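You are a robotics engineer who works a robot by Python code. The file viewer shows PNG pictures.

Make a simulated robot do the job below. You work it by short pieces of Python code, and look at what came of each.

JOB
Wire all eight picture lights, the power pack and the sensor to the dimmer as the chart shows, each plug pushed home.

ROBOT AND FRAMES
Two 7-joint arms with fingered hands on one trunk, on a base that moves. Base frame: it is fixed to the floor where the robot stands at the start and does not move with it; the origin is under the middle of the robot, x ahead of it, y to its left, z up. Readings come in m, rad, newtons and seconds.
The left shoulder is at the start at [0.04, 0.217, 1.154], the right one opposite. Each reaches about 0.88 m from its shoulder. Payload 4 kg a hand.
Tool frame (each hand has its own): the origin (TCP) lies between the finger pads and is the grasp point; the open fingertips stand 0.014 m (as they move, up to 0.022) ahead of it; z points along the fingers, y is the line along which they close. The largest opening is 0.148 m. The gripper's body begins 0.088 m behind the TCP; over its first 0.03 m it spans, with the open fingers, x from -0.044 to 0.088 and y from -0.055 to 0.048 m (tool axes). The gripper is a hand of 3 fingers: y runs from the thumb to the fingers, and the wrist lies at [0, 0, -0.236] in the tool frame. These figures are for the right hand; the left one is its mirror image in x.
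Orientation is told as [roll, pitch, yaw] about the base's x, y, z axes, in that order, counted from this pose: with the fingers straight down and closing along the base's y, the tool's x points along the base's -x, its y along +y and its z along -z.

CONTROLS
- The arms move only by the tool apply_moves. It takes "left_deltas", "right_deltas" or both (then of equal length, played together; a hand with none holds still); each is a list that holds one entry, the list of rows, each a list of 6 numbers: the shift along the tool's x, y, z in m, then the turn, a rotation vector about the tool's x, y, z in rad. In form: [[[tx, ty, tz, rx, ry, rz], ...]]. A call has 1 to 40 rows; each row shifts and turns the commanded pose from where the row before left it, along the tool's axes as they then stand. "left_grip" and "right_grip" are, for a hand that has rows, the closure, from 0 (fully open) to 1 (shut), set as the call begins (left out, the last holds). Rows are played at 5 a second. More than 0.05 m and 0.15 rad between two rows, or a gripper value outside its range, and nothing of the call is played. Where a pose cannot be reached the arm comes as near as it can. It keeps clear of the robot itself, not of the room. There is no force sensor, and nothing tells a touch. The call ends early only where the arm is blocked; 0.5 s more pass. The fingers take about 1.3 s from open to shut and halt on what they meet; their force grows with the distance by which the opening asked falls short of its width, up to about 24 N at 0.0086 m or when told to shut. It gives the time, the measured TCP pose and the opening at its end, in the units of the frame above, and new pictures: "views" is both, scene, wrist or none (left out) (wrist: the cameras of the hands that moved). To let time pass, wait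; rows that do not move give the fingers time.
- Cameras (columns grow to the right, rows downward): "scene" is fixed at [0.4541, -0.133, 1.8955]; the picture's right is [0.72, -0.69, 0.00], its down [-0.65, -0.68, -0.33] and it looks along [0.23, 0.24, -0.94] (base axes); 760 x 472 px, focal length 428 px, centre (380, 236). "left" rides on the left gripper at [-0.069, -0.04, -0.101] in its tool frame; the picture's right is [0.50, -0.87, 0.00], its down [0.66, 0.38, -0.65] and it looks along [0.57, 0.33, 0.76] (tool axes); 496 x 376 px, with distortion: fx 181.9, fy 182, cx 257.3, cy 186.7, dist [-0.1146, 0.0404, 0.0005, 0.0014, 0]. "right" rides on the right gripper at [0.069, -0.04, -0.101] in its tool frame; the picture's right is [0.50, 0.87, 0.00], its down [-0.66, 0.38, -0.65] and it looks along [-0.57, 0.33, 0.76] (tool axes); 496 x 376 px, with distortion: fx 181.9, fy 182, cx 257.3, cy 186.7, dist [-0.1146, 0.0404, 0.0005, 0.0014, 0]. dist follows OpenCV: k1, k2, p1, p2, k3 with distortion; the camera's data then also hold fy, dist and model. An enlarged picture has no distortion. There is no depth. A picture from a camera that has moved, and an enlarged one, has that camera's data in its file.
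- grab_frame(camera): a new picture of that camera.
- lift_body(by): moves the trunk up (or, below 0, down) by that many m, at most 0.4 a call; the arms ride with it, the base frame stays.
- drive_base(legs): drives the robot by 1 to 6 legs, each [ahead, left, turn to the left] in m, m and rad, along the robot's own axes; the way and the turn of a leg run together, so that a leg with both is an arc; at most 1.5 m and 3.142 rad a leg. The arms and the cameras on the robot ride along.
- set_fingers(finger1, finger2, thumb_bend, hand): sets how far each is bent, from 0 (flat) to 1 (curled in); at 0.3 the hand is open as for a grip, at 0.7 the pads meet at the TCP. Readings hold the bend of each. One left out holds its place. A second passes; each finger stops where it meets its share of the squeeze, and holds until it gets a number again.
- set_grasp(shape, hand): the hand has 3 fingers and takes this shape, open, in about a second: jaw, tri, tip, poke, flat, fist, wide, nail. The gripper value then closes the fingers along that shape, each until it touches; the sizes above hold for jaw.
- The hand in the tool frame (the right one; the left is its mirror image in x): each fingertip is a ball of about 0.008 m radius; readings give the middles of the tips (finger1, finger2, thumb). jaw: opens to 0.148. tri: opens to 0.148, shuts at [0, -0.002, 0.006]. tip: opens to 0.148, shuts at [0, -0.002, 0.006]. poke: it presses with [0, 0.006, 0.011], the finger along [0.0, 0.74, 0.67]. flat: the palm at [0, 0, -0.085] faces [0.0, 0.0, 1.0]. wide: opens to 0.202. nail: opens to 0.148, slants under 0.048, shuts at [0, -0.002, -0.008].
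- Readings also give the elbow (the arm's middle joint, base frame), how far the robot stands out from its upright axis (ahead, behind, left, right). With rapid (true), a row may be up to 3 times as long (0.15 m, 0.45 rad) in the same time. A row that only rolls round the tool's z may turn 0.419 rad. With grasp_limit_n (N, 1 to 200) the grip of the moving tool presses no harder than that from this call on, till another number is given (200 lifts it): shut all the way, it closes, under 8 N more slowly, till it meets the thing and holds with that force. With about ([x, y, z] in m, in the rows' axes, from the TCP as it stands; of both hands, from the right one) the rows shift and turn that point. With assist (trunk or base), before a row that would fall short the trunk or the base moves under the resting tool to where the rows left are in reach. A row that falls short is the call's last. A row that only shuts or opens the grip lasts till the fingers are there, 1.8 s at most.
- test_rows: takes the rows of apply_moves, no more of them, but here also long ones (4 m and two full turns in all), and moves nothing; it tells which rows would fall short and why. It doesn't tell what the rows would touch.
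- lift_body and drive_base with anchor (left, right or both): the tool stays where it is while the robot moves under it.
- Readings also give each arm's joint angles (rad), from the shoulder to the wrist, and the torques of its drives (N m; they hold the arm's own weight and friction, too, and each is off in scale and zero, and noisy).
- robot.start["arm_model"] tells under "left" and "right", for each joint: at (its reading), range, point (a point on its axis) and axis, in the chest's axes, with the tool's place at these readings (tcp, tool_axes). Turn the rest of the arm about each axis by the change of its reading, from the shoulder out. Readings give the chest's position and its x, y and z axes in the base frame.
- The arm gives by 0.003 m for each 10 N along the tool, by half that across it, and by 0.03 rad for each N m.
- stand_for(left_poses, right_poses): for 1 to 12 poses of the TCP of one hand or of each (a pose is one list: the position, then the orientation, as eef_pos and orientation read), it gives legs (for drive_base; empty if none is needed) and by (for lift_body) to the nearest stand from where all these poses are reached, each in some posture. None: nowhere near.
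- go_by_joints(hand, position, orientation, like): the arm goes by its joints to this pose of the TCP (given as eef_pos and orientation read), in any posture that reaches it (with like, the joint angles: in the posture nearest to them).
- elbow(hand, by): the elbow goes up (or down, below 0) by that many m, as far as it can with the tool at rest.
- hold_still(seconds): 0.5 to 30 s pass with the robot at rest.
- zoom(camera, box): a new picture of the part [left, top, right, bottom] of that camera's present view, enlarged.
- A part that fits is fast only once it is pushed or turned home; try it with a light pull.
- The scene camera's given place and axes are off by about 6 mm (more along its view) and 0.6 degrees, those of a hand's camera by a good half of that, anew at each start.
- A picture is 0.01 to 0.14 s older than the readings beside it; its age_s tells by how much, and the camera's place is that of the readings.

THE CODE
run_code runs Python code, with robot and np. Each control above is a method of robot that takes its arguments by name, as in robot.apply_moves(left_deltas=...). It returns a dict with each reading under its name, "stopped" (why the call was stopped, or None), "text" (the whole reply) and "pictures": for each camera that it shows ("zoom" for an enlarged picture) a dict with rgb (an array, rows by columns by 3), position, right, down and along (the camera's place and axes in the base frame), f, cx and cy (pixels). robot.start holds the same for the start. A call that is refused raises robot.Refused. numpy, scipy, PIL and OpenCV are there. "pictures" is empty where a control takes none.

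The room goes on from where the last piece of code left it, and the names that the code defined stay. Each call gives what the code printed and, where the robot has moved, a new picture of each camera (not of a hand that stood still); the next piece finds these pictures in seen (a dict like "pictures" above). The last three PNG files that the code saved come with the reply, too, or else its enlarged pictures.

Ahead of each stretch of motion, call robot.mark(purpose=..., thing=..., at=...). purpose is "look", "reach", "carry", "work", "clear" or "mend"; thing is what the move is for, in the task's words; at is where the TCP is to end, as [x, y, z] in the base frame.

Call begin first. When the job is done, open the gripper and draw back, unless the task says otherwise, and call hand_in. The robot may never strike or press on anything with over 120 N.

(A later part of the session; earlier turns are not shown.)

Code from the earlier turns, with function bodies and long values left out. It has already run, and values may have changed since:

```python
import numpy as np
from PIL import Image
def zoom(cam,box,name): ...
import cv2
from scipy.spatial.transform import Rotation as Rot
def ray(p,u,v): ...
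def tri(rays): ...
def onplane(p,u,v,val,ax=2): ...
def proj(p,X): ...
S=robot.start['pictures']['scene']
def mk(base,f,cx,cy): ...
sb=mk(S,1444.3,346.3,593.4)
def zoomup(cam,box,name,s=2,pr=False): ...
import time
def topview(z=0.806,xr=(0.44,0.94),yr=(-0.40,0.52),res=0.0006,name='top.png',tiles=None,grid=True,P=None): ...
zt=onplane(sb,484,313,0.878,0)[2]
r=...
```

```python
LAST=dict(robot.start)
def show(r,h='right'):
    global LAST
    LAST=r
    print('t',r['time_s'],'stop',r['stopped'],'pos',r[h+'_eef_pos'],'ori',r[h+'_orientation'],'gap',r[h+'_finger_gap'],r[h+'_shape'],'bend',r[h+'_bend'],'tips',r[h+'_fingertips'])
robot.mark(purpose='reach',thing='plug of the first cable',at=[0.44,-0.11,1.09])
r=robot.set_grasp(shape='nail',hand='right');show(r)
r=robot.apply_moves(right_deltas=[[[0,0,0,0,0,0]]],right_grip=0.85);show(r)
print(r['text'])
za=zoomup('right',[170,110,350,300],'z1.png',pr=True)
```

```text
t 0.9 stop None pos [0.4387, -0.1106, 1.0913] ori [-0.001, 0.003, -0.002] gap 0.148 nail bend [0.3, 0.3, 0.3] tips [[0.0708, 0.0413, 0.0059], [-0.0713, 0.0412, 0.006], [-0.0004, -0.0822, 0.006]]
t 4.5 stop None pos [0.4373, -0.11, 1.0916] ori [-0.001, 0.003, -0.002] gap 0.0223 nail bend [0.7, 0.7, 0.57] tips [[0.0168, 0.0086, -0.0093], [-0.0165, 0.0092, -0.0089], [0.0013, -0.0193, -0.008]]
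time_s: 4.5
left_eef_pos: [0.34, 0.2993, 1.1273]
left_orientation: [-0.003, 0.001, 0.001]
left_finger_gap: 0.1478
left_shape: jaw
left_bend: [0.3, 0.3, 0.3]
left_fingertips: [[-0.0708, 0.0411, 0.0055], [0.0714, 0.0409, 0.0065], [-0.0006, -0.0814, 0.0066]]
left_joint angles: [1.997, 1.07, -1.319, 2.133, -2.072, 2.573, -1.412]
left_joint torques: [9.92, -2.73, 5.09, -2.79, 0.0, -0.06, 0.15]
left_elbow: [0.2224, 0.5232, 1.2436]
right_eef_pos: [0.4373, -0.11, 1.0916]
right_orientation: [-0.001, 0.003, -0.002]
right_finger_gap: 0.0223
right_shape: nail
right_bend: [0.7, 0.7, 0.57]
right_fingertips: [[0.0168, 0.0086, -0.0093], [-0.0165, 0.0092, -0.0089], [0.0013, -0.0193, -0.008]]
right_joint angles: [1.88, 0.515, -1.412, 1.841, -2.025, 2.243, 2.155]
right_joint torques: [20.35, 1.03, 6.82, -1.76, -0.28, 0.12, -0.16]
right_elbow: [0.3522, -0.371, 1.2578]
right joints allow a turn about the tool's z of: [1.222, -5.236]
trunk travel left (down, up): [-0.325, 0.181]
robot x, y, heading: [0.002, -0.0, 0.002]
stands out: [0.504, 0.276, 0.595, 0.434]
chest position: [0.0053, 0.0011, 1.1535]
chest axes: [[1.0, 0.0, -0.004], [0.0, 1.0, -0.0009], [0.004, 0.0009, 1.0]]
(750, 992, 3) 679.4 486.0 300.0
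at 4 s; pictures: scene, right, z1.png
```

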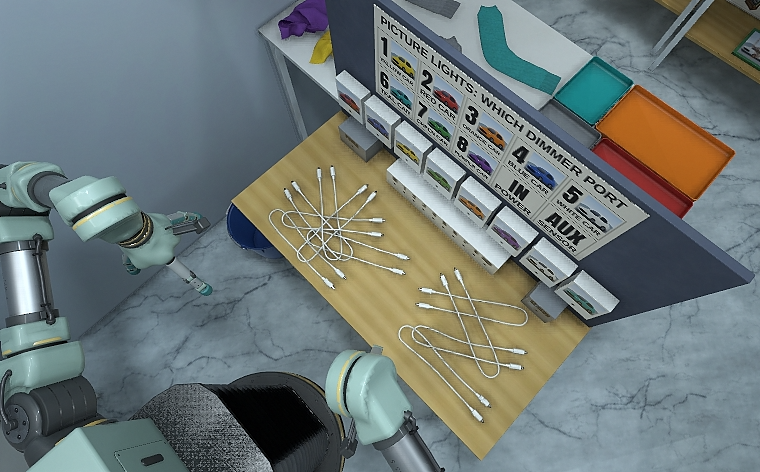

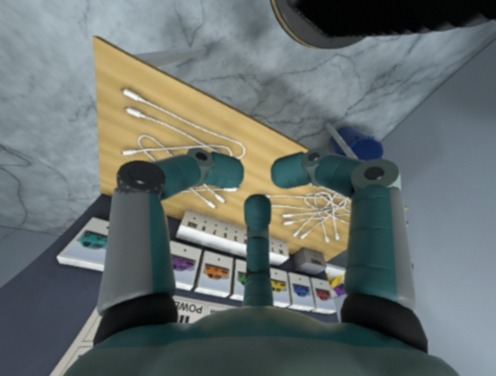

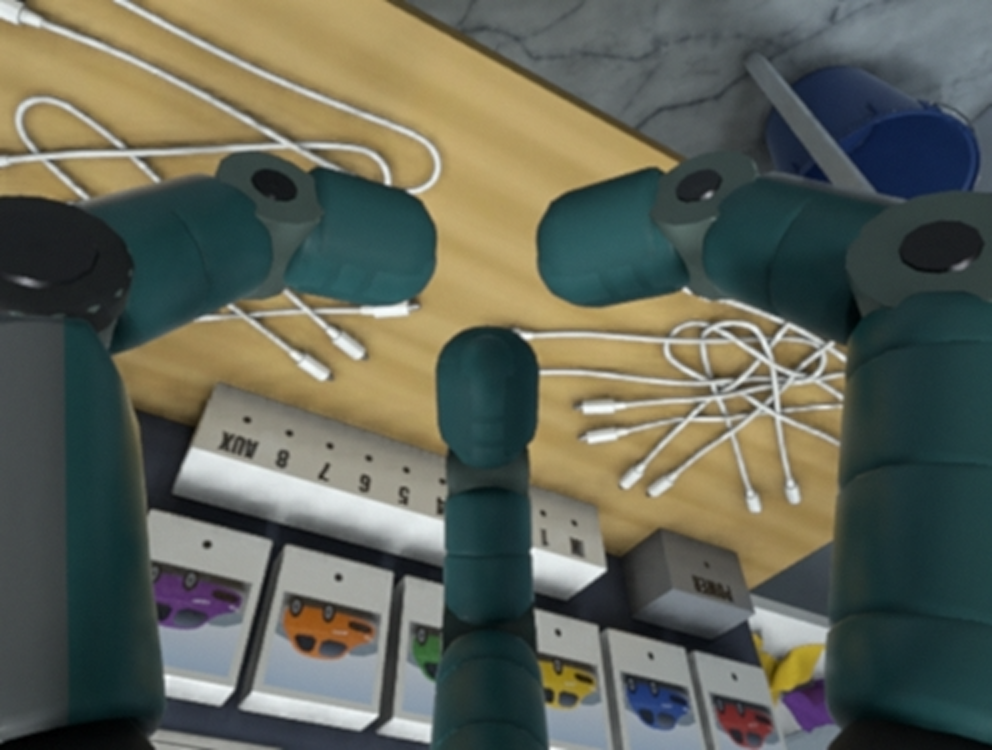

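```python
r=robot.set_fingers(finger1=0.6,thumb_bend=0.6,finger2=1.0,hand='right');show(r)
za=zoomup('right',[130,90,390,340],'z1.png',pr=True)
```

```text
t 5.8 stop None pos [0.4374, -0.1101, 1.0917] ori [-0.001, 0.003, -0.002] gap 0.0236 fingers bend [0.6, 0.95, 0.61] tips [[0.022, 0.0131, 0.0066], [0.0131, -0.0077, -0.0378], [0.0002, -0.0178, -0.0022]]
(750, 992, 3) 503.4 489.8 288.4
at 6 s; pictures: scene, z1.png
```

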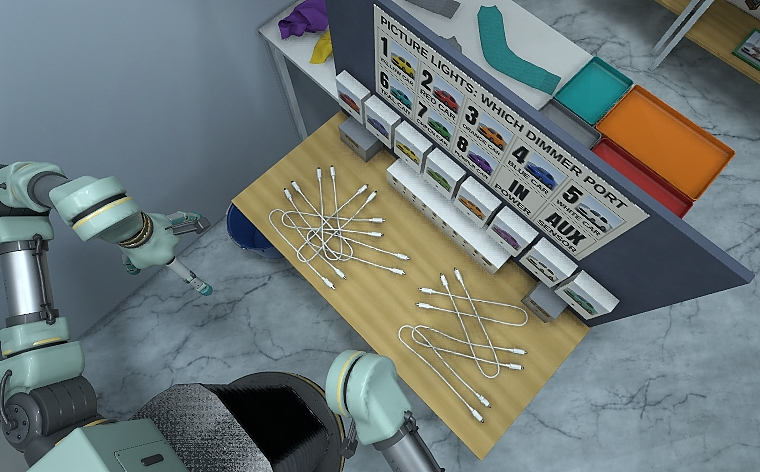

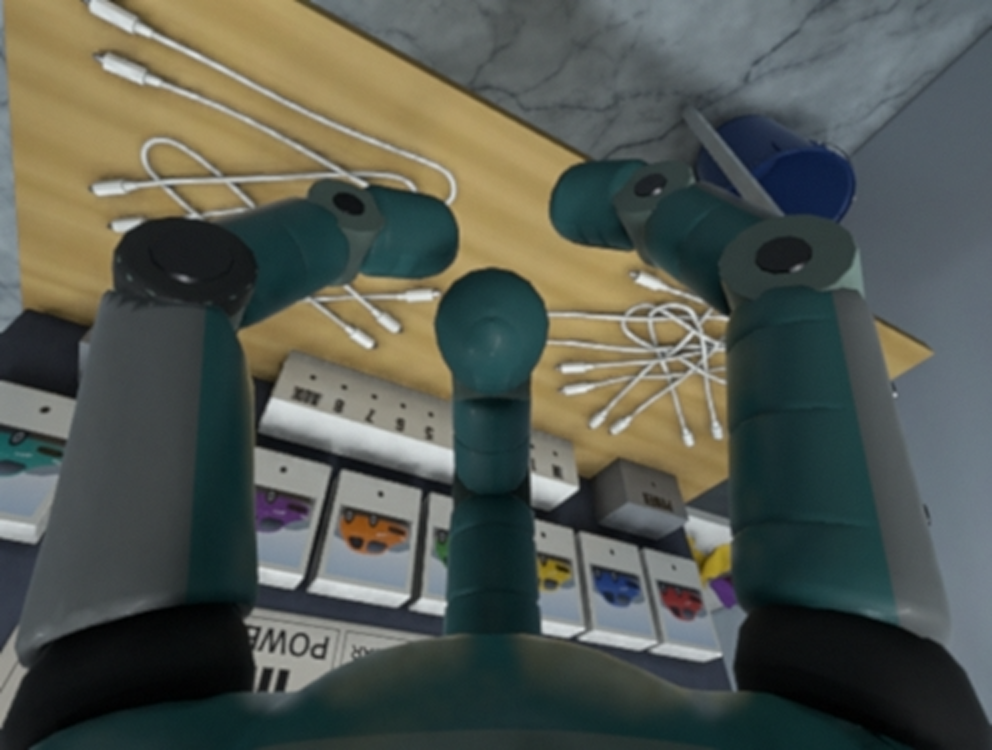

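```python
def toolcam(p,h='right'):
    d=dict(p);s=1 if h=='right' else -1
    al=np.array([-0.5636*s,0.3259,0.759]);ri=np.array([0.5,0.866*s,0]);
    al/=np.linalg.norm(al);ri-=al*(ri@al);ri/=np.linalg.norm(ri)
    d.update(position=np.array([0.069*s,-0.04,-0.101]),along=al,right=ri,down=np.cross(al,ri));return d
def fplane(p,uv,dirv,off):
    n=np.array([dirv[1],-dirv[0],0]);o,d=ray(p,*uv)
    if n@o<0:n=-n
    X=o+d*(off-n@o)/(n@d);return np.array([X[:2]@dirv,X[2]])
tc=toolcam(za)
print(tc['down'])
print('tips proj',proj(tc,np.array(r['right_fingertips'])))
for n,uv,dv in [('f1 dist',(648,186),(0.866,.5)),('f1 mid',(783,255),(0.866,.5)),('th dist',(349,205),(0,-1)),('th mid',(188,257),(0,-1))]:
    print(n,fplane(tc,uv,np.array(dv),0.009))
t1=toolcam(dict(f=679.4,cx=486,cy=300))
for n,uv,dv in [('f1 dist',(699,186),(0.866,.5)),('f1 mid',(940,246),(0.866,.5)),('th dist',(275,185),(0,-1)),('th mid',(35,252),(0,-1))]:
    print('nail',n,fplane(t1,uv,np.array(dv),0.009))
t1=toolcam(dict(f=387,cx=503.4,cy=308.8))
for n,uv,dv in [('f1 dist',(795,169),(0.866,.5)),('f1 mid',(831,274),(0.866,.5)),('th dist',(208,171),(0,-1)),('th mid',(181,272),(0,-1))]:
    print('open',n,fplane(t1,uv,np.array(dv),0.009))
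r=robot.grab_frame(camera='right');print(r['right_fingertips'] if 'right_fingertips' in r else r.keys())
```

```text
[-0.6573  0.3795 -0.6511]
tips proj [[579.7989 212.1385]
 [489.7058 332.3399]
 [426.4522 243.9883]]
f1 dist [ 0.0422 -0.0097]
f1 mid [ 0.0549 -0.0416]
th dist [ 0.0379 -0.0135]
th mid [ 0.0558 -0.0427]
nail f1 dist [ 0.0407 -0.0155]
nail f1 mid [ 0.0599 -0.0434]
nail th dist [ 0.0407 -0.0152]
nail th mid [ 0.0595 -0.0441]
open f1 dist [ 0.0795 -0.016 ]
open f1 mid [ 0.0684 -0.048 ]
open th dist [ 0.0797 -0.0174]
open th mid [ 0.0682 -0.0473]
dict_keys(['stopped', 'text', 'taken', 'pictures'])
at 6 s; pictures: none, as the robot has not moved
```

```python
def tips(r,h='right'):
    t=np.array(r[h+'_fingertips']);print('bend',r[h+'_bend'],'r',np.hypot(t[:,0],t[:,1]),'z',t[:,2],'pair dist',np.linalg.norm(t[0]-t[2]).round(4))
r=robot.set_fingers(finger1=0.5,thumb_bend=0.5,hand='right');show(r);tips(r)
r=robot.set_fingers(finger1=0.6,thumb_bend=0.58,hand='right');show(r);tips(r)
za=zoomup('right',[130,90,390,340],'z1.png',pr=True)
```

```text
t 6.8 stop None pos [0.4374, -0.1101, 1.0917] ori [-0.001, 0.003, -0.002] gap 0.0545 fingers bend [0.5, 1.0, 0.41] tips [[0.0387, 0.0222, 0.0058], [0.0176, -0.0104, -0.0455], [-0.0004, -0.0355, -0.0014]]
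bend [0.5, 1.0, 0.41] r [0.0446 0.0204 0.0355] z [ 0.0058 -0.0455 -0.0014] pair dist 0.0701
t 8.0 stop None pos [0.4374, -0.1101, 1.0917] ori [-0.001, 0.003, -0.002] gap 0.0288 fingers bend [0.6, 1.0, 0.58] tips [[0.024, 0.0131, 0.0057], [0.0176, -0.0104, -0.0455], [-0.0006, -0.0224, -0.0024]]
bend [0.6, 1.0, 0.58] r [0.0273 0.0204 0.0224] z [ 0.0057 -0.0455 -0.0024] pair dist 0.0439
(750, 992, 3) 503.4 489.8 288.4
at 8 s; pictures: scene, right, z1.png
```

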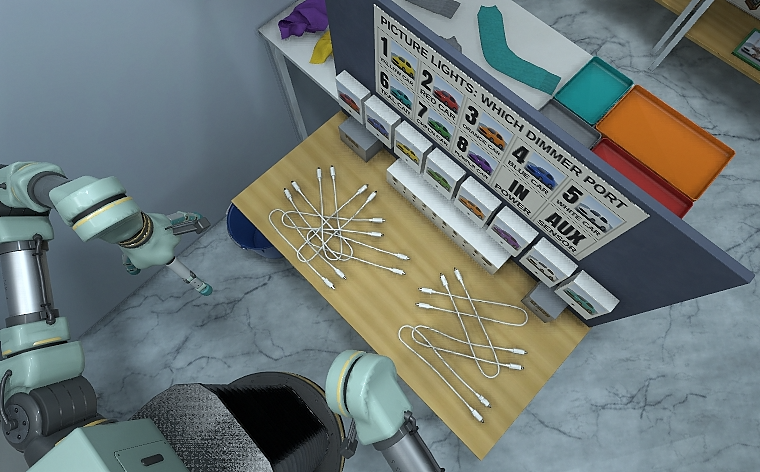

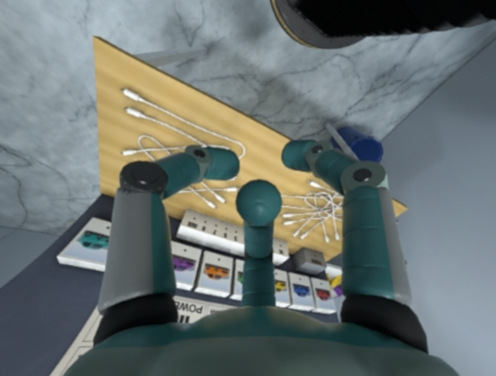

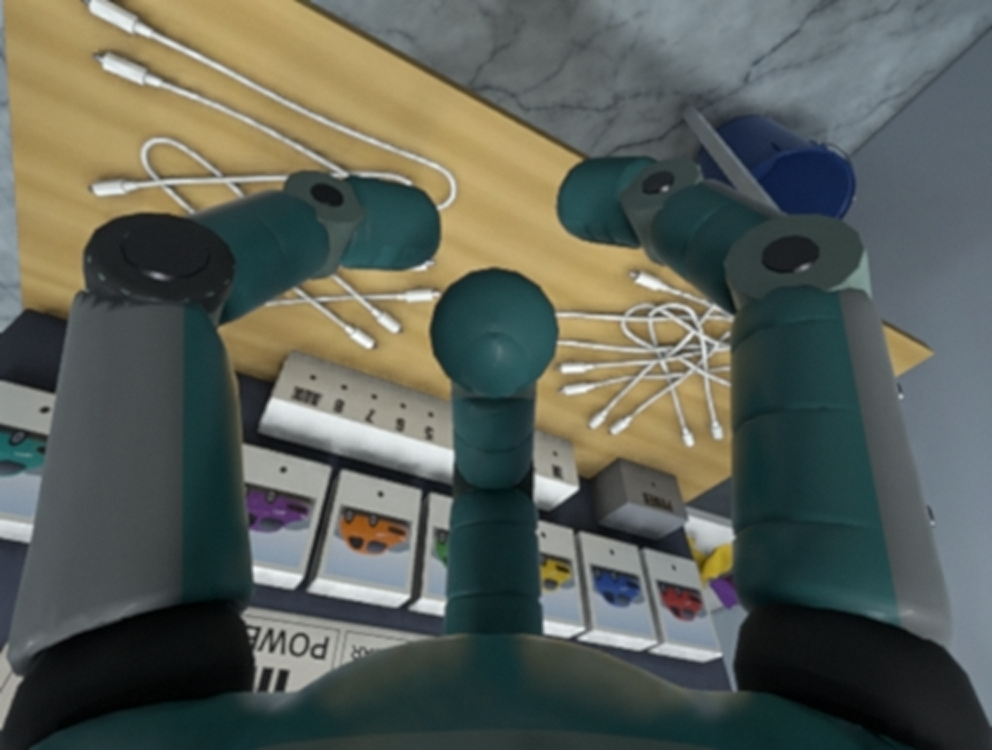

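```python
robot.mark(purpose='reach',thing='plug of a cable (left hand takes its pinch shape)',at=[0.34,0.30,1.13])
r=robot.set_fingers(finger1=0.6,thumb_bend=0.6,finger2=1.0,hand='left');show(r,'left');tips(r,'left')
za=zoomup('left',[130,90,390,340],'z1.png',pr=True)
zb=zoomup('scene',[110,200,220,300],'z2.png',pr=True)
```

```text
t 10.2 stop None pos [0.3381, 0.2984, 1.1278] ori [-0.003, 0.001, 0.001] gap 0.0303 fingers bend [0.6, 0.87, 0.6] tips [[-0.0234, 0.0132, 0.0068], [-0.0159, -0.0089, -0.0208], [0.0005, -0.026, 0.0058]]
bend [0.6, 0.87, 0.6] r [0.0269 0.0182 0.026 ] z [ 0.0068 -0.0208  0.0058] pair dist 0.0459
(750, 992, 3) 503.4 489.8 288.4
(944, 1520, 3) 4044.0 2789.6 339.8
at 10 s; pictures: scene, left, z1.png, z2.png
```

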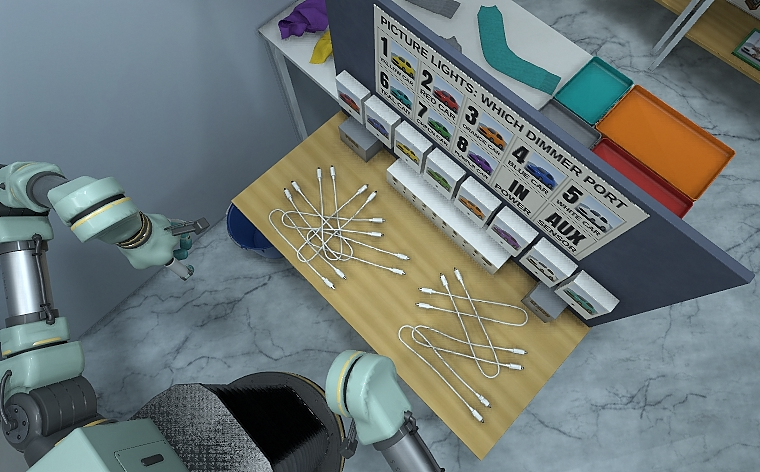

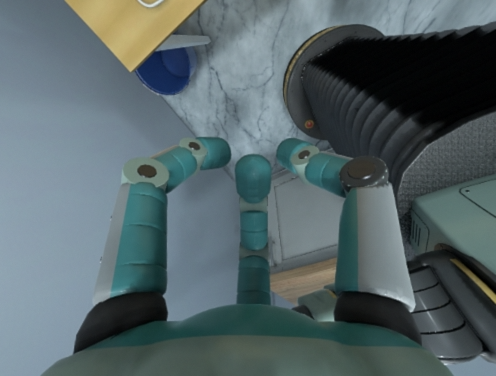

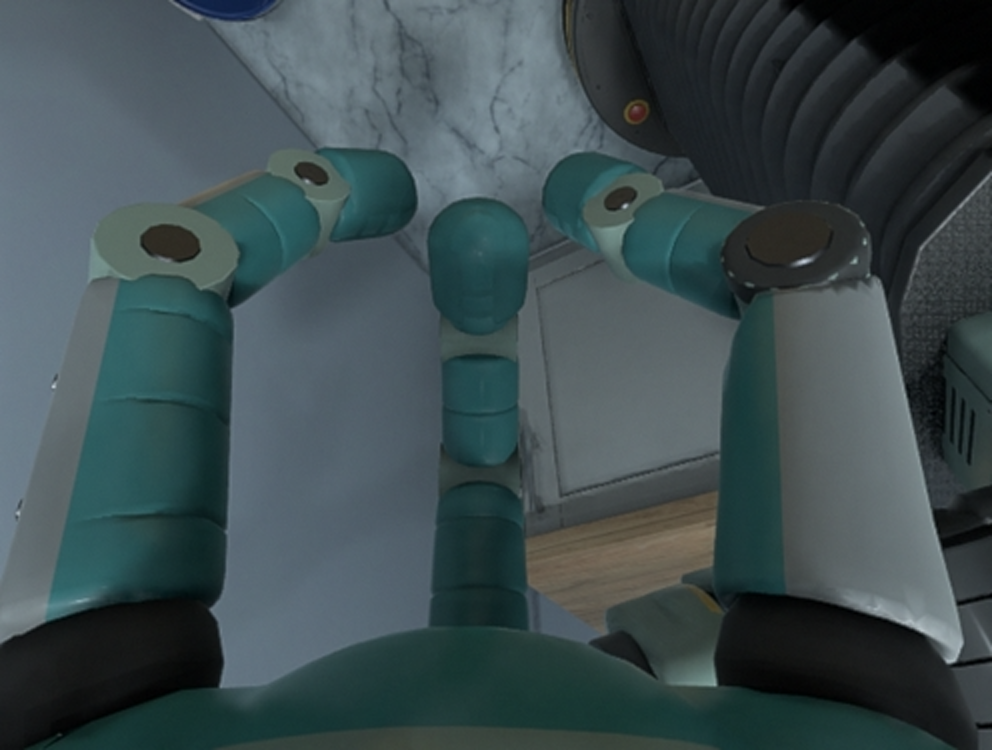

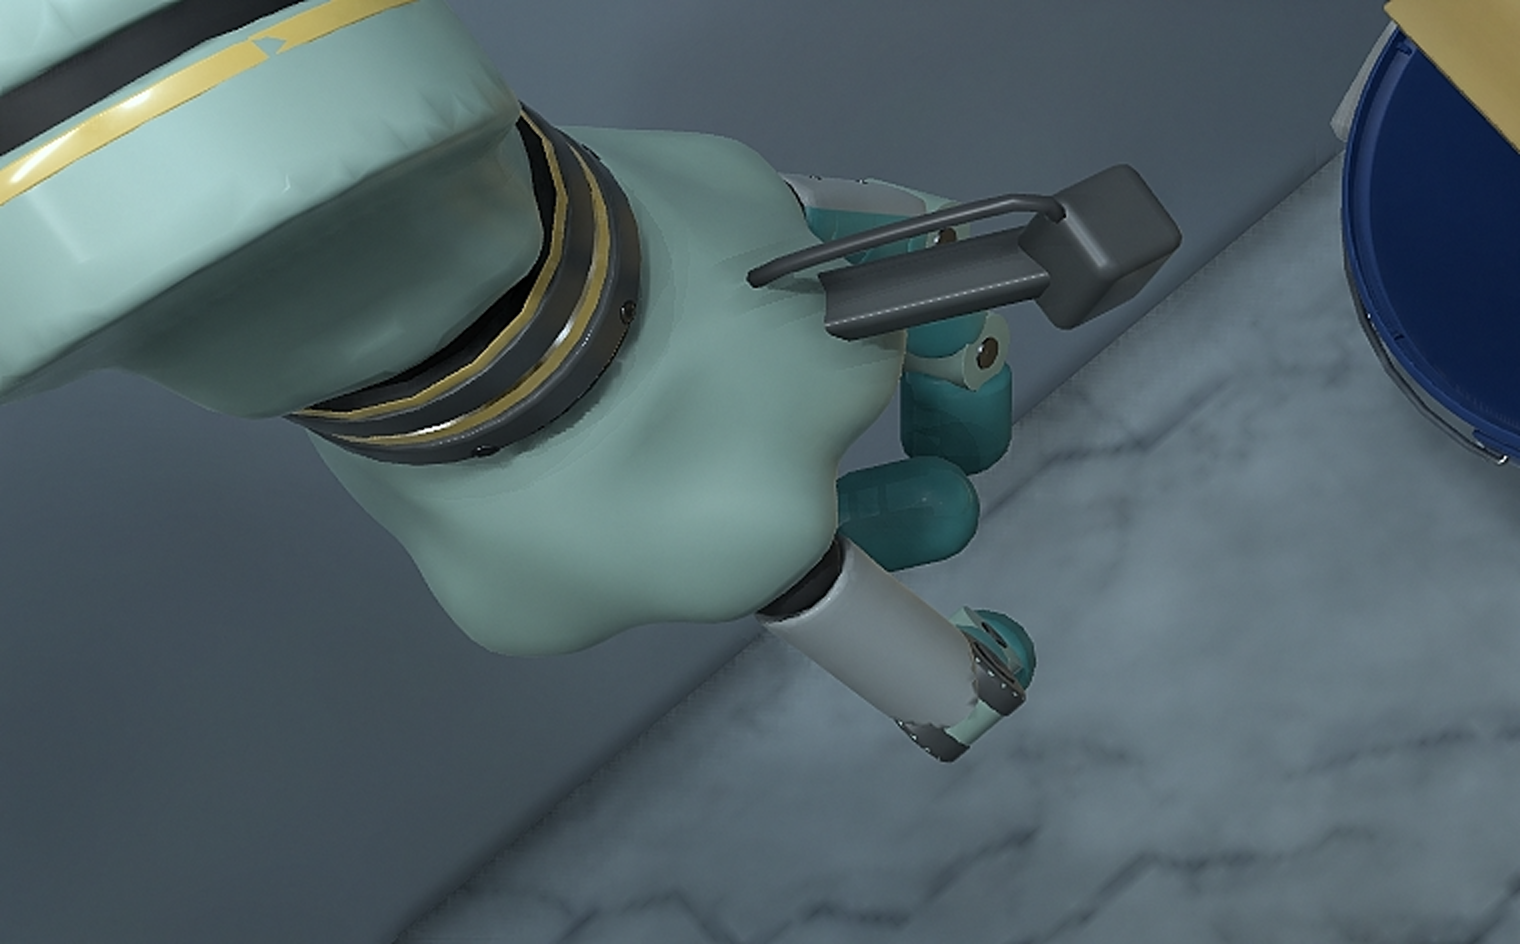

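```python
from scipy.optimize import least_squares
AM=robot.start['arm_model']
R0=np.diag([-1.,1,-1])
def ori2R(o): return Rot.from_euler('xyz',o).as_matrix()@R0
def R2ori(R): return Rot.from_matrix(R@R0.T).as_euler('xyz')
def pose(r,h): return np.array(r[h+'_eef_pos'],float),ori2R(r[h+'_orientation'])
def rod(a,t):
    K=np.array([[0,-a[2],a[1]],[a[2],0,-a[0]],[-a[1],a[0],0]]);return np.eye(3)+np.sin(t)*K+(1-np.cos(t))*K@K
for h in AM:
    AM[h]['axis']=[np.array(a)/np.linalg.norm(a) for a in AM[h]['axis']]
def fk(h,q,cp,cR=np.eye(3),full=False):
    m=AM[h];R=np.eye(3);t=np.zeros(3);pts=[];axs=[]
    for i in range(7):
        p=np.array(m['point'][i]);pts.append(R@p+t);axs.append(R@m['axis'][i])
        Ri=rod(m['axis'][i],q[i]-m['at'][i]);t=t+R@(p-Ri@p);R=R@Ri
    P=cR@(R@np.array(m['tcp'])+t)+cp;RR=cR@R@np.array(m['tool_axes']).T
    if full:return P,RR,np.array(pts)@cR.T+cp,np.array(axs)@cR.T
    return P,RR
def ik(h,P,R,q0,cp,cR=np.eye(3),it=60,marg=0.03):
    q=np.array(q0,float);rg=np.array(AM[h]['range'])
    for k in range(it):
        p,Rr,pts,axs=fk(h,q,cp,cR,True)
        e=np.r_[P-p,0.3*Rot.from_matrix(R@Rr.T).as_rotvec()]
        if np.linalg.norm(e)<2e-4:return q,True
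        J=np.vstack([np.cross(axs,p-pts).T,0.3*axs.T])
        free=np.ones(7,bool)
        for _ in range(3):
            Jf=J*free;dq=Jf.T@np.linalg.solve(Jf@Jf.T+1e-4*np.eye(6),e)
            bad=((q+dq>rg[:,1]-marg)&(q>=rg[:,1]-marg-1e-6))|((q+dq<rg[:,0]+marg)&(q<=rg[:,0]+marg+1e-6))
            if not bad.any():break
            free&=~bad
        n=np.abs(dq).max()
        if n>0.3:dq*=0.3/n
        q=np.clip(q+dq,rg[:,0]+marg,rg[:,1]-marg)
    return q,False
def Ut(h): return np.array([0.866 if h=='right' else -0.866,-0.5,0])/np.hypot(.866,.5)
def gripframe(h,th):
    u=Ut(h);z=np.array([0,0,1.]);t=np.radians(th)
    f=u*np.cos(t)+z*np.sin(t);up=u*np.sin(t)-z*np.cos(t)
    return u*0.0079+z*0.006,np.stack([f,np.cross(up,f),up],1)   # grip point, axes (fwd,left,up) in tool frame
def tcp_for(h,G,head,th=45,pitch=0,roll=0):
    g,A=gripframe(h,th);W=Rot.from_euler('ZYX',[head,pitch,roll],degrees=True).as_matrix()
    R=W@A.T;return np.array(G)-R@g,R
cp0=np.array(robot.start['chest position'])
for h in('left','right'):print(fk(h,robot.start[h+'_joint angles'],cp0,np.array(robot.start['chest axes']).T)[0],robot.start[h+'_eef_pos'])
plugs=dict(A1=(.647,.412,85),A2=(.615,.410,78),B1=(.752,.372,54),B2=(.72,.394,50),C1=(.777,.274,0),C2=(.78,.24,8),D1=(.743,.177,-48),D2=(.712,.15,-52),E1=(.718,.056,-62),E2=(.681,.036,-62),F1=(.569,.136,-88),F2=(.53,.139,-88),H1=(.788,-.079,65),H2=(.751,-.064,66),G1=(.7,-.051,128),G2=(.667,-.074,127),I1=(.755,-.314,-52),I2=(.721,-.331,-52),J1=(.607,-.33,-88),J2=(.572,-.34,-90))
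def follow(h,q,G0,h0,G1,h1,cp,th=45,n=8):
    for s in np.linspace(0,1,n+1)[1:]:
        q,ok=ik(h,*tcp_for(h,np.array(G0)*(1-s)+np.array(G1)*s,h0*(1-s)+h1*s,th),q,cp)
    return q,ok
for dx in (0.15,0.22):
  cp=cp0+[dx,0,0];print('drive',dx)
  for h,y0 in(('left',0.24),('right',-0.1)):
    q=np.array(robot.start[h+'_joint angles']);p,R=fk(h,q,cp)
    P1,R1=tcp_for(h,[0.76,y0,0.88],0)
    if h=='right':
        # yaw the long way allowed by the joint
        pass
    rv=Rot.from_matrix(R1@R.T).as_rotvec();
    for s in np.linspace(0,1,15):
        q,ok=ik(h,p*(1-s)+P1*s,Rot.from_rotvec(rv*s).as_matrix()@R,q,cp)
    print(h,ok,q.round(2),rv.round(2))
    out=''
    for n,(x,y,hd) in list(plugs.items())+[('sock%.2f'%y,(0.83,y,0)) for y in(.38,.22,.1,0,-.1,-.28)]:
        qq,ok=follow(h,q,[.76,y0,.88],0,[x,y,.808],hd,cp)
        out+=' %s:%s'%(n,'ok' if ok else 'NO')
    print(out)
```

```text
[0.3358 0.2985 1.1292] [0.3401, 0.2996, 1.1277]
[ 0.4354 -0.1108  1.0938] [0.4388, -0.1101, 1.0914]
drive 0.15
left False [ 1.88  0.71 -2.39  1.97 -2.83  1.01  0.51] [-0.21 -0.76  0.5 ]
 A1:ok A2:ok B1:ok B2:ok C1:NO C2:NO D1:ok D2:ok E1:ok E2:ok F1:ok F2:ok H1:NO H2:NO G1:NO G2:NO I1:NO I2:NO J1:ok J2:ok sock0.38:ok sock0.22:NO sock0.10:ok sock0.00:ok sock-0.10:ok sock-0.28:NO
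right True [ 1.82  0.32 -2.32  1.92 -2.83  1.23  0.69] [-1.02 -0.27  2.44]
 A1:NO A2:NO B1:NO B2:NO C1:NO C2:NO D1:NO D2:NO E1:NO E2:NO F1:NO F2:NO H1:ok H2:ok G1:ok G2:ok I1:ok I2:ok J1:ok J2:ok sock0.38:NO sock0.22:NO sock0.10:ok sock0.00:ok sock-0.10:ok sock-0.28:ok
drive 0.22
left False [ 1.98  0.86 -2.43  2.2  -2.83  1.15  0.43] [-0.21 -0.76  0.5 ]
 A1:ok A2:ok B1:ok B2:NO C1:NO C2:NO D1:ok D2:ok E1:ok E2:ok F1:ok F2:ok H1:NO H2:NO G1:NO G2:NO I1:ok I2:ok J1:ok J2:ok sock0.38:ok sock0.22:NO sock0.10:NO sock0.00:ok sock-0.10:ok sock-0.28:NO
right False [ 2.    0.14 -2.54  2.14 -2.83  1.23  1.05] [-1.02 -0.27  2.44]
 A1:NO A2:NO B1:NO B2:NO C1:NO C2:NO D1:NO D2:NO E1:NO E2:ok F1:NO F2:NO H1:ok H2:ok G1:NO G2:NO I1:ok I2:ok J1:ok J2:ok sock0.38:NO sock0.22:NO sock0.10:ok sock0.00:ok sock-0.10:NO sock-0.28:NO
at 10 s; pictures: none, as the robot has not moved
```

```python
rng=np.random.default_rng(0)
def sols(h,P,R,cp,n=80):
    rg=np.array(AM[h]['range']);out=[]
    for i in range(n):
        q0=rng.uniform(rg[:,0],rg[:,1]);q0[:4]=[rng.uniform(0,2.2),rng.uniform(0,1.2),rng.uniform(-2.2,0),rng.uniform(1,2.2)]
        q,ok=ik(h,P,R,q0,cp,it=40)
        if ok:
            pts=fk(h,q,cp,full=True)[2];out.append(np.r_[q,pts[3]-cp,min((q-rg[:,0]).min(),(rg[:,1]-q).min())])
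    out=np.array(out)
    return out[np.lexsort((out[:,9],np.sign(out[:,5])))] if len(out) else out
np.set_printoptions(precision=2)
t=time.time()
cp=cp0+[0.2,0,0]
print(sols('left',*tcp_for('left',[.83,.2,.83],0,40),cp,60))
print(time.time()-t)
np.set_printoptions(precision=4)
```

```text
[[ 0.49 -0.01 -0.05  1.8   0.62 -1.95  2.78  0.24  0.21 -0.31  0.22]
 [ 0.49 -0.05  0.    1.8   0.59 -1.95  2.72  0.24  0.2  -0.31  0.28]
 [ 0.49 -0.06  0.02  1.8   0.58 -1.95  2.7   0.24  0.19 -0.31  0.3 ]
 [ 0.49 -0.09  0.04  1.8   0.56 -1.95  2.67  0.24  0.19 -0.3   0.32]
 [ 0.5   0.06 -0.11  1.8   0.67 -1.95  2.86  0.24  0.23 -0.3   0.15]
 [ 0.51  0.13 -0.2   1.8   0.73 -1.94  2.95  0.24  0.26 -0.3   0.05]
 [ 0.51  0.14 -0.2   1.8   0.73 -1.94  2.95  0.24  0.26 -0.3   0.05]
 [ 0.51  0.14 -0.2   1.8   0.73 -1.94  2.95  0.24  0.26 -0.3   0.05]
 [ 0.51  0.15 -0.21  1.8   0.73 -1.94  2.97  0.24  0.26 -0.3   0.04]
 [ 0.51  0.15 -0.22  1.8   0.73 -1.94  2.97  0.24  0.26 -0.3   0.03]
 [ 0.51  0.15 -0.22  1.8   0.74 -1.94  2.97  0.24  0.26 -0.3   0.03]
 [ 0.53 -0.32  0.31  1.8   0.35 -1.88  2.33  0.24  0.11 -0.28  0.08]
 [ 0.65  0.44 -0.61  1.8   0.9  -1.81 -2.97  0.26  0.36 -0.25  0.03]
 [ 0.65  0.44 -0.61  1.8   0.9  -1.81 -2.97  0.26  0.36 -0.25  0.03]
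 [ 0.65  0.44 -0.61  1.8   0.9  -1.81 -2.97  0.26  0.36 -0.25  0.03]
 [ 0.65  0.44 -0.61  1.8   0.9  -1.81 -2.97  0.26  0.36 -0.25  0.03]
 [ 1.02  0.68 -1.24  1.8   0.99 -1.53 -2.63  0.3   0.42 -0.15  0.37]
 [ 1.04  0.69 -1.27  1.8   0.99 -1.51 -2.62  0.3   0.43 -0.14  0.38]
 [ 1.18  0.71 -1.48  1.8   0.99 -1.42 -2.53  0.31  0.43 -0.11  0.47]
 [ 1.26  0.71 -1.59  1.8   0.99 -1.36 -2.48  0.32  0.43 -0.09  0.52]
 [ 1.32  0.71 -1.68  1.8   0.99 -1.32 -2.45  0.32  0.43 -0.08  0.56]
 [ 1.42  0.69 -1.84  1.8   0.98 -1.25 -2.37  0.33  0.43 -0.05  0.63]
 [ 1.57  0.65 -2.06  1.8   0.95 -1.13 -2.27  0.34  0.41 -0.01  0.51]
 [ 1.6   0.63 -2.12  1.8   0.94 -1.1  -2.23  0.35  0.41 -0.    0.44]
 [ 1.83  0.45 -2.52  1.8   0.82 -0.87 -1.93  0.37  0.36  0.06  0.04]
 [ 1.83  0.44 -2.54  1.8   0.81 -0.86 -1.92  0.37  0.36  0.07  0.03]
 [ 0.51  0.13 -0.2   1.8   2.6   1.94 -1.46  0.24  0.26 -0.3   0.26]
 [ 0.56  0.29 -0.39  1.8   2.75  1.9  -1.22  0.25  0.31 -0.28  0.11]
 [ 0.59  0.35 -0.47  1.8   2.81  1.87 -1.13  0.25  0.33 -0.27  0.06]
 [ 0.59  0.35 -0.47  1.8   2.81  1.87 -1.12  0.25  0.33 -0.27  0.05]
 [ 0.59  0.36 -0.48  1.8   2.82  1.86 -1.11  0.25  0.33 -0.27  0.05]
 [ 0.6   0.37 -0.5   1.8   2.83  1.86 -1.09  0.25  0.33 -0.27  0.03]
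 [ 0.6   0.37 -0.5   1.8   2.83  1.86 -1.09  0.25  0.34 -0.27  0.03]
 [ 0.6   0.37 -0.5   1.8   2.83  1.86 -1.09  0.25  0.34 -0.27  0.03]
 [ 0.6   0.37 -0.5   1.8   2.83  1.86 -1.09  0.25  0.34 -0.27  0.03]
 [ 0.6   0.37 -0.5   1.8   2.83  1.86 -1.09  0.25  0.34 -0.27  0.03]
 [ 1.48  0.68 -1.93  1.8  -2.83  1.2   0.15  0.34  0.42 -0.03  0.03]
 [ 1.48  0.68 -1.93  1.8  -2.83  1.2   0.15  0.34  0.42 -0.03  0.03]
 [ 1.48  0.68 -1.93  1.8  -2.83  1.2   0.15  0.34  0.42 -0.03  0.03]
 [ 1.48  0.68 -1.93  1.8  -2.83  1.2   0.15  0.34  0.42 -0.03  0.03]
 [ 1.48  0.68 -1.93  1.8  -2.83  1.2   0.15  0.34  0.42 -0.03  0.03]
 [ 1.52  0.67 -1.99  1.8  -2.82  1.17  0.2   0.34  0.42 -0.03  0.04]
 [ 1.53  0.66 -2.    1.8  -2.82  1.17  0.21  0.34  0.42 -0.02  0.04]
 [ 1.53  0.66 -2.    1.8  -2.82  1.17  0.21  0.34  0.42 -0.02  0.04]
 [ 1.53  0.66 -2.01  1.8  -2.82  1.16  0.22  0.34  0.42 -0.02  0.05]
 [ 1.54  0.66 -2.01  1.8  -2.82  1.16  0.22  0.34  0.42 -0.02  0.05]
 [ 1.59  0.64 -2.1   1.8  -2.8   1.11  0.3   0.34  0.41 -0.01  0.06]
 [ 1.69  0.58 -2.26  1.8  -2.78  1.02  0.45  0.35  0.4   0.02  0.08]
 [ 1.78  0.51 -2.42  1.8  -2.77  0.93  0.62  0.36  0.38  0.05  0.09]
 [ 1.81  0.47 -2.49  1.8  -2.78  0.89  0.71  0.37  0.36  0.06  0.08]]
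0.9056942462921143
at 10 s; pictures: none, as the robot has not moved
```

```python
def nullsweep(h,P,R,q,cp,step=0.08,n=60):
    # follow self motion ignoring wrist limits; returns list of q
    res=[]
    old=AM[h]['range'];big=[list(x) for x in old]
    for j in(4,6):big[j]=[-20,20]
    AM[h]['range']=big
    try:
        q,ok=ik(h,P,R,q,cp,it=80)
        if not ok:return []
        res=[q]
        for sg in(1,-1):
            qq=q.copy();prev=None
            for k in range(n):
                p,Rr,pts,axs=fk(h,qq,cp,full=True);J=np.vstack([np.cross(axs,p-pts).T,axs.T]);nv=np.linalg.svd(J)[2][-1]
                if prev is None:nv*=sg*np.sign(nv[2])
                elif nv@prev<0:nv=-nv
                prev=nv;q2,ok=ik(h,P,R,qq+step*nv,cp,it=8)
                if not ok or np.linalg.norm(q2-qq)<step/3:break
                qq=q2;res.append(qq)
    finally: AM[h]['range']=old
    return res
def margin(h,q):
    rg=np.array(AM[h]['range']);return min((q-rg[:,0]).min(),(rg[:,1]-q).min())
def wrap(a):return (a+np.pi)%(2*np.pi)-np.pi
def best(h,P,R,q0,cp):
    L=nullsweep(h,P,R,q0,cp,step=0.15,n=25)
    if not L:return -9,q0
    L=[np.r_[q[:4],wrap(q[4]),q[5],wrap(q[6])] for q in L]
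    L=[q for q in L if np.sign(q[5])==np.sign(q0[5]) and (q[4]<0 or q0[5]<0)]
    if not L:return -9,q0
    m=[margin(h,q) for q in L];i=int(np.argmax(m));return m[i],L[i]
qp=np.array([1.6,.64,-2.1,1.8,-2.8,1.11,.3]);qm=np.array([1.3,.7,-1.6,1.8,1,-1.35,-2.45])
for dx in(0.1,0.2):
  for dz in(-0.15,0,0.15):
    cp=cp0+[dx,0,dz];o=''
    for y in(.38,.22,.1,0,-.1):
        m,q=best('left',*tcp_for('left',[.83,y,.83],0,40),qp,cp);m2,q2=best('left',*tcp_for('left',[.83,y,.83],0,40),qm,cp)
        o+=' | y%.2f +%.2f (j6 %.1f) -%.2f (j7 %.1f)'%(y,m,q[5],m2,q2[6])
    print(dx,dz,o)
```

```text
0.1 -0.15  | y0.38 +0.76 (j6 1.0) -0.55 (j7 2.5) | y0.22 +0.58 (j6 1.0) -0.30 (j7 2.7) | y0.10 +0.55 (j6 1.1) -0.39 (j7 -2.6) | y0.00 +0.49 (j6 1.3) -0.44 (j7 -2.6) | y-0.10 +0.21 (j6 1.5) -0.21 (j7 -2.7)
0.1 0  | y0.38 +0.69 (j6 0.7) -0.64 (j7 2.4) | y0.22 +0.43 (j6 0.8) -0.40 (j7 2.6) | y0.10 +0.43 (j6 0.9) -0.50 (j7 -2.5) | y0.00 +0.41 (j6 1.0) -0.46 (j7 -2.5) | y-0.10 +0.14 (j6 1.2) -0.14 (j7 -2.7)
0.1 0.15  | y0.38 +0.65 (j6 0.3) -0.65 (j7 2.0) | y0.22 +0.38 (j6 0.5) -0.48 (j7 2.5) | y0.10 +0.36 (j6 0.7) -0.42 (j7 -2.6) | y0.00 +0.23 (j6 0.8) -0.20 (j7 -2.8) | y-0.10 +-9.00 (j6 1.1) --9.00 (j7 -2.5)
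0.2 -0.15  | y0.38 +0.57 (j6 1.1) -0.33 (j7 2.4) | y0.22 +0.42 (j6 1.2) -0.53 (j7 -2.5) | y0.10 +0.42 (j6 1.3) -0.68 (j7 -2.2) | y0.00 +0.48 (j6 1.3) -0.63 (j7 -2.2) | y-0.10 +0.34 (j6 1.6) -0.36 (j7 -2.2)
0.2 0  | y0.38 +0.31 (j6 0.8) -0.57 (j7 2.4) | y0.22 +0.09 (j6 0.9) -0.62 (j7 -2.4) | y0.10 +0.17 (j6 1.0) -0.76 (j7 -2.2) | y0.00 +0.26 (j6 1.2) -0.62 (j7 -2.3) | y-0.10 +0.26 (j6 1.3) -0.34 (j7 -2.2)
0.2 0.15  | y0.38 +0.13 (j6 0.7) -0.71 (j7 2.3) | y0.22 +-0.16 (j6 0.9) -0.64 (j7 -2.4) | y0.10 +-0.02 (j6 0.9) -0.72 (j7 -2.3) | y0.00 +0.14 (j6 1.0) -0.53 (j7 -2.4) | y-0.10 +0.15 (j6 1.0) -0.23 (j7 -2.4)
at 10 s; pictures: none, as the robot has not moved
```

```python
def best(h,P,R,q0,cp,zmin=0.93):
    L=nullsweep(h,P,R,q0,cp,step=0.15,n=25)
    L=[np.r_[q[:4],wrap(q[4]),q[5],wrap(q[6])] for q in L]
    L=[q for q in L if q[5]>0.3 and (q[4]<0) and fk(h,q,cp,full=True)[2][3][2]>zmin]
    if not L:return -9,q0
    m=[margin(h,q) for q in L];i=int(np.argmax(m));return m[i],L[i]
q0s=dict(left=np.array([1.6,.64,-1.7,1.8,-2.3,1.5,0]),right=np.array([1.6,.64,-1.7,1.8,-2.3,1.5,0]))
targets={**{k:((v[0],v[1],.808),v[2]) for k,v in plugs.items()},**{'s%.2f'%y:((.83,y,.83),0) for y in(.38,.22,.1,0,-.1,-.28)},**{'L%.2f'%y:((.865,y,.925),0) for y in(.42,.21,0,-.1,-.31)}}
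for dx,dz in[(0.12,-0.1),(0.18,-0.1),(0.15,-0.17)]:
  for h in('left','right'):
    cp=cp0+[dx,0,dz];o=''
    for n,(G,hd) in targets.items():
        m,q=best(h,*tcp_for(h,G,hd,40),q0s[h],cp)
        if m>-5:o+=' %s:%.2f'%(n,m)
    print(dx,dz,h,o)
```

```text
0.12 -0.1 left  A1:0.32 A2:0.28 B1:0.34 B2:0.26 C1:0.38 C2:0.32 D1:0.87 D2:0.75 E1:0.87 E2:0.71 F1:0.56 F2:0.41 J1:0.14 J2:0.13 s0.38:0.68 s0.22:0.50 s0.10:0.47 s0.00:0.49 s-0.10:0.25 L0.42:0.85 L0.21:0.68 L0.00:0.47 L-0.10:0.15
0.12 -0.1 right  E2:0.07 H1:0.94 H2:1.00 G1:0.34 G2:0.33 I1:0.36 I2:0.30 J1:0.37 J2:0.35 s0.10:0.25 s0.00:0.49 s-0.10:0.47 s-0.28:0.54 L0.00:0.47 L-0.10:0.64 L-0.31:0.73
0.18 -0.1 left  A1:0.28 A2:0.23 B1:0.25 B2:0.20 C1:0.22 C2:0.19 D1:0.61 D2:0.50 E1:0.61 E2:0.46 F1:0.33 F2:0.19 I1:0.08 I2:0.06 J1:0.18 J2:0.16 s0.38:0.55 s0.22:0.37 s0.10:0.37 s0.00:0.43 s-0.10:0.31 L0.42:0.76 L0.21:0.56 L0.00:0.55 L-0.10:0.30
0.18 -0.1 right  E1:0.04 E2:0.12 H1:0.96 H2:0.79 G1:0.15 G2:0.10 I1:0.27 I2:0.23 J1:0.36 J2:0.33 s0.10:0.31 s0.00:0.43 s-0.10:0.38 s-0.28:0.40 L0.00:0.55 L-0.10:0.57 L-0.31:0.65
0.15 -0.17 left  A1:0.35 A2:0.29 B1:0.34 B2:0.31 C1:0.44 C2:0.38 D1:0.71 D2:0.60 E1:0.71 E2:0.56 F1:0.42 F2:0.28 I1:0.04 I2:0.03 J1:0.17 J2:0.16 s0.38:0.68 s0.22:0.54 s0.10:0.53 s0.00:0.53 s-0.10:0.30 L0.42:0.83 L0.21:0.68 L0.00:0.51 L-0.10:0.21
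0.15 -0.17 right  E2:0.11 H1:1.02 H2:0.91 G1:0.24 G2:0.15 I1:0.37 I2:0.35 J1:0.42 J2:0.42 s0.10:0.30 s0.00:0.53 s-0.10:0.53 s-0.28:0.57 L0.00:0.51 L-0.10:0.70 L-0.31:0.75
at 10 s; pictures: none, as the robot has not moved
```

```python
from scipy.spatial.transform import Slerp
from scipy.interpolate import PchipInterpolator
TH=40
def rows_between(poses):
    rows=[]
    for (p0,Ra),(p1,Rb) in zip(poses[:-1],poses[1:]):
        rows.append([float(x) for x in np.r_[Ra.T@(p1-p0),Rot.from_matrix(Ra.T@Rb).as_rotvec()]])
    return rows
def gpose(h,r=None,th=None):
    r=r or LAST;p,R=pose(r,h);g,A=gripframe(h,th or TH);W=R@A
    return p+R@g,Rot.from_matrix(W).as_euler('ZYX',degrees=True)
def gpath(h,wps,step=0.03,astep=0.12,th=None,r=None,start=None):
    """wps: list of (G,head[,pitch,roll[,step]]) for the grip point; smooth path through them"""
    th=th or TH
    G,e=start if start is not None else gpose(h,r,th)
    X=[np.r_[G,e]];T=[0]
    for w in wps:
        w=list(w)+[0,0,step][len(w)-2:]
        x=np.r_[w[0],w[1],w[2],w[3]];d=x-X[-1]
        ang=np.radians(np.linalg.norm(d[3:]))
        T.append(T[-1]+max(np.linalg.norm(d[:3])/w[4],ang/astep,0.5));X.append(x)
    X=np.array(X);T=np.array(T);f=PchipInterpolator(T,X) if len(T)>2 else (lambda t:X[0]+np.outer(t/T[-1],X[1]-X[0]))
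    n=int(np.ceil(T[-1]))
    while True:
        xs=f(np.linspace(0,T[-1],n+1));poses=[tcp_for(h,x[:3],x[3],th,x[4],x[5]) for x in xs]
        rows=rows_between(poses);a=np.array(rows)
        if np.linalg.norm(a[:,:3],axis=1).max()<0.048 and np.linalg.norm(a[:,3:],axis=1).max()<0.145:break
        n+=1
    return rows
def rep(h,r=None):
    r=r or LAST;G,e=gpose(h,r)
    print('t',r['time_s'],h,'stop',r['stopped'],'G',G.round(4),'hpr',e.round(2),'q',r[h+'_joint angles'],'elb',r[h+'_elbow'])
def play(h,rows,pr=True,**k):
    global LAST
    for i in range(0,len(rows),40):
        r=robot.apply_moves(**{h+'_deltas':[rows[i:i+40]]},**k);LAST=r
        if r['stopped']:print(r['text']);break
    if pr:rep(h,r)
    return r
def test(h,rows):
    r=robot.test_rows(**{h+'_deltas':[rows[:40]]});print(len(rows),'rows:',r['text'][:500]);return r
robot.mark(purpose='reach',thing='plug for the IN port',at=[0.78,0.24,0.87])
r=robot.drive_base(legs=[[0.13,0,0]]);LAST=r;print(r['robot x, y, heading'],r['stopped'])
r=robot.lift_body(by=-0.14);LAST=r;print(r['chest position'],r['stopped']);rep('left');rep('right')
rows=gpath('left',[([0.765,0.24,0.875],8)])
test('left',rows)
```

```text
[0.1345, -0.003, 0.003] None
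[0.1331, 0.002, 1.0145] None
t 14.6 left stop None G [0.4752 0.2947 0.9841] hpr [-30.07  40.02  -0.1 ] q [2.007, 1.066, -1.326, 2.129, -2.066, 2.569, -1.41] elb [0.3505, 0.5238, 1.1085]
t 14.6 right stop None G [ 0.5599 -0.1141  0.9495] hpr [-150.24   39.85   -0.11] q [1.881, 0.513, -1.414, 1.834, -2.025, 2.243, 2.152] elb [0.4839, -0.3711, 1.1206]
11 rows: every row is in reach
left fingertips at the last pose, as now bent (base frame): [[0.766, 0.263, 0.877], [0.742, 0.237, 0.922], [0.764, 0.224, 0.88]]
at 15 s; pictures: scene, right, left
```

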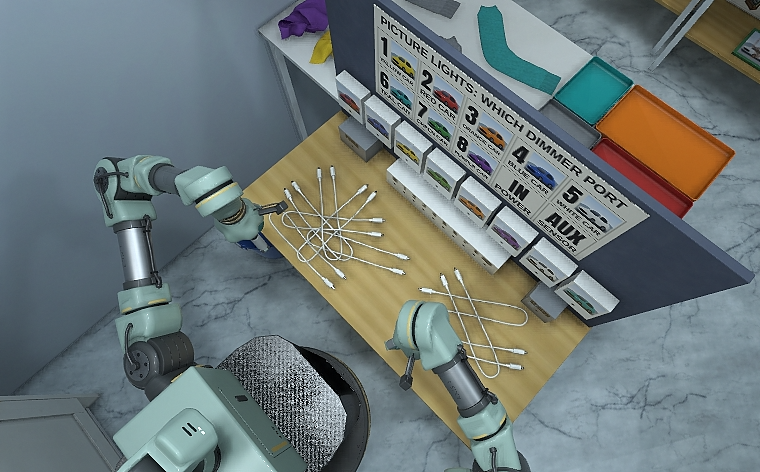

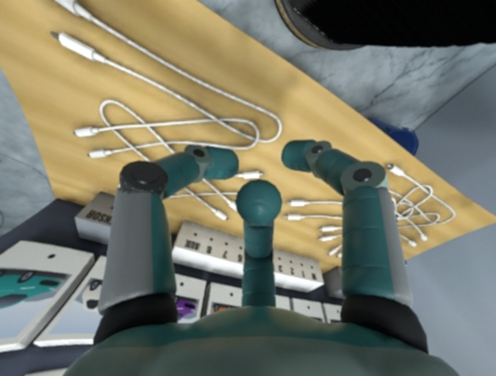

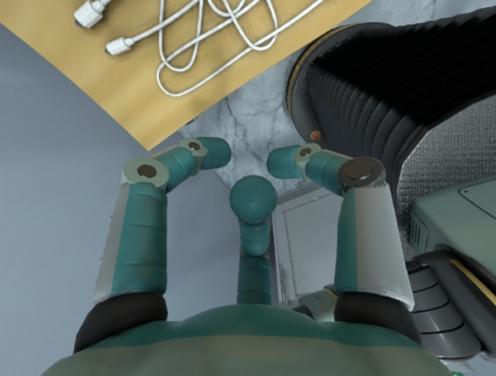

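```python
PICS={}
def snap(h,box,name,s=2,key=None):
    p=zoomup(h,box,name,s=s);p['hand']=h
    if h!='scene':p['tcp']=pose(LAST,h);p['tips']=np.array(LAST[h+'_fingertips'])
    if key:PICS[key]=p
    return p
snap('right',[160,200,340,320],'z1.png',key='r0')
rows=gpath('left',[([0.71,0.245,0.90],3)])
r=play('left',rows);tips(r,'left')
snap('left',[130,20,390,217],'z2.png',s=3,key='l0')
```

```text
t 17.5 left stop None G [0.7108 0.2445 0.8993] hpr [ 3.09  0.29 -0.03] q [1.532, 0.871, -1.267, 2.087, -2.74, 1.927, -0.482] elb [0.4244, 0.4774, 1.0124]
bend [0.6, 1.0, 0.61] r [0.0269 0.0208 0.0186] z [ 0.0068 -0.0459 -0.0015] pair dist 0.0406
at 17 s; pictures: scene, left, z1.png, z2.png
```

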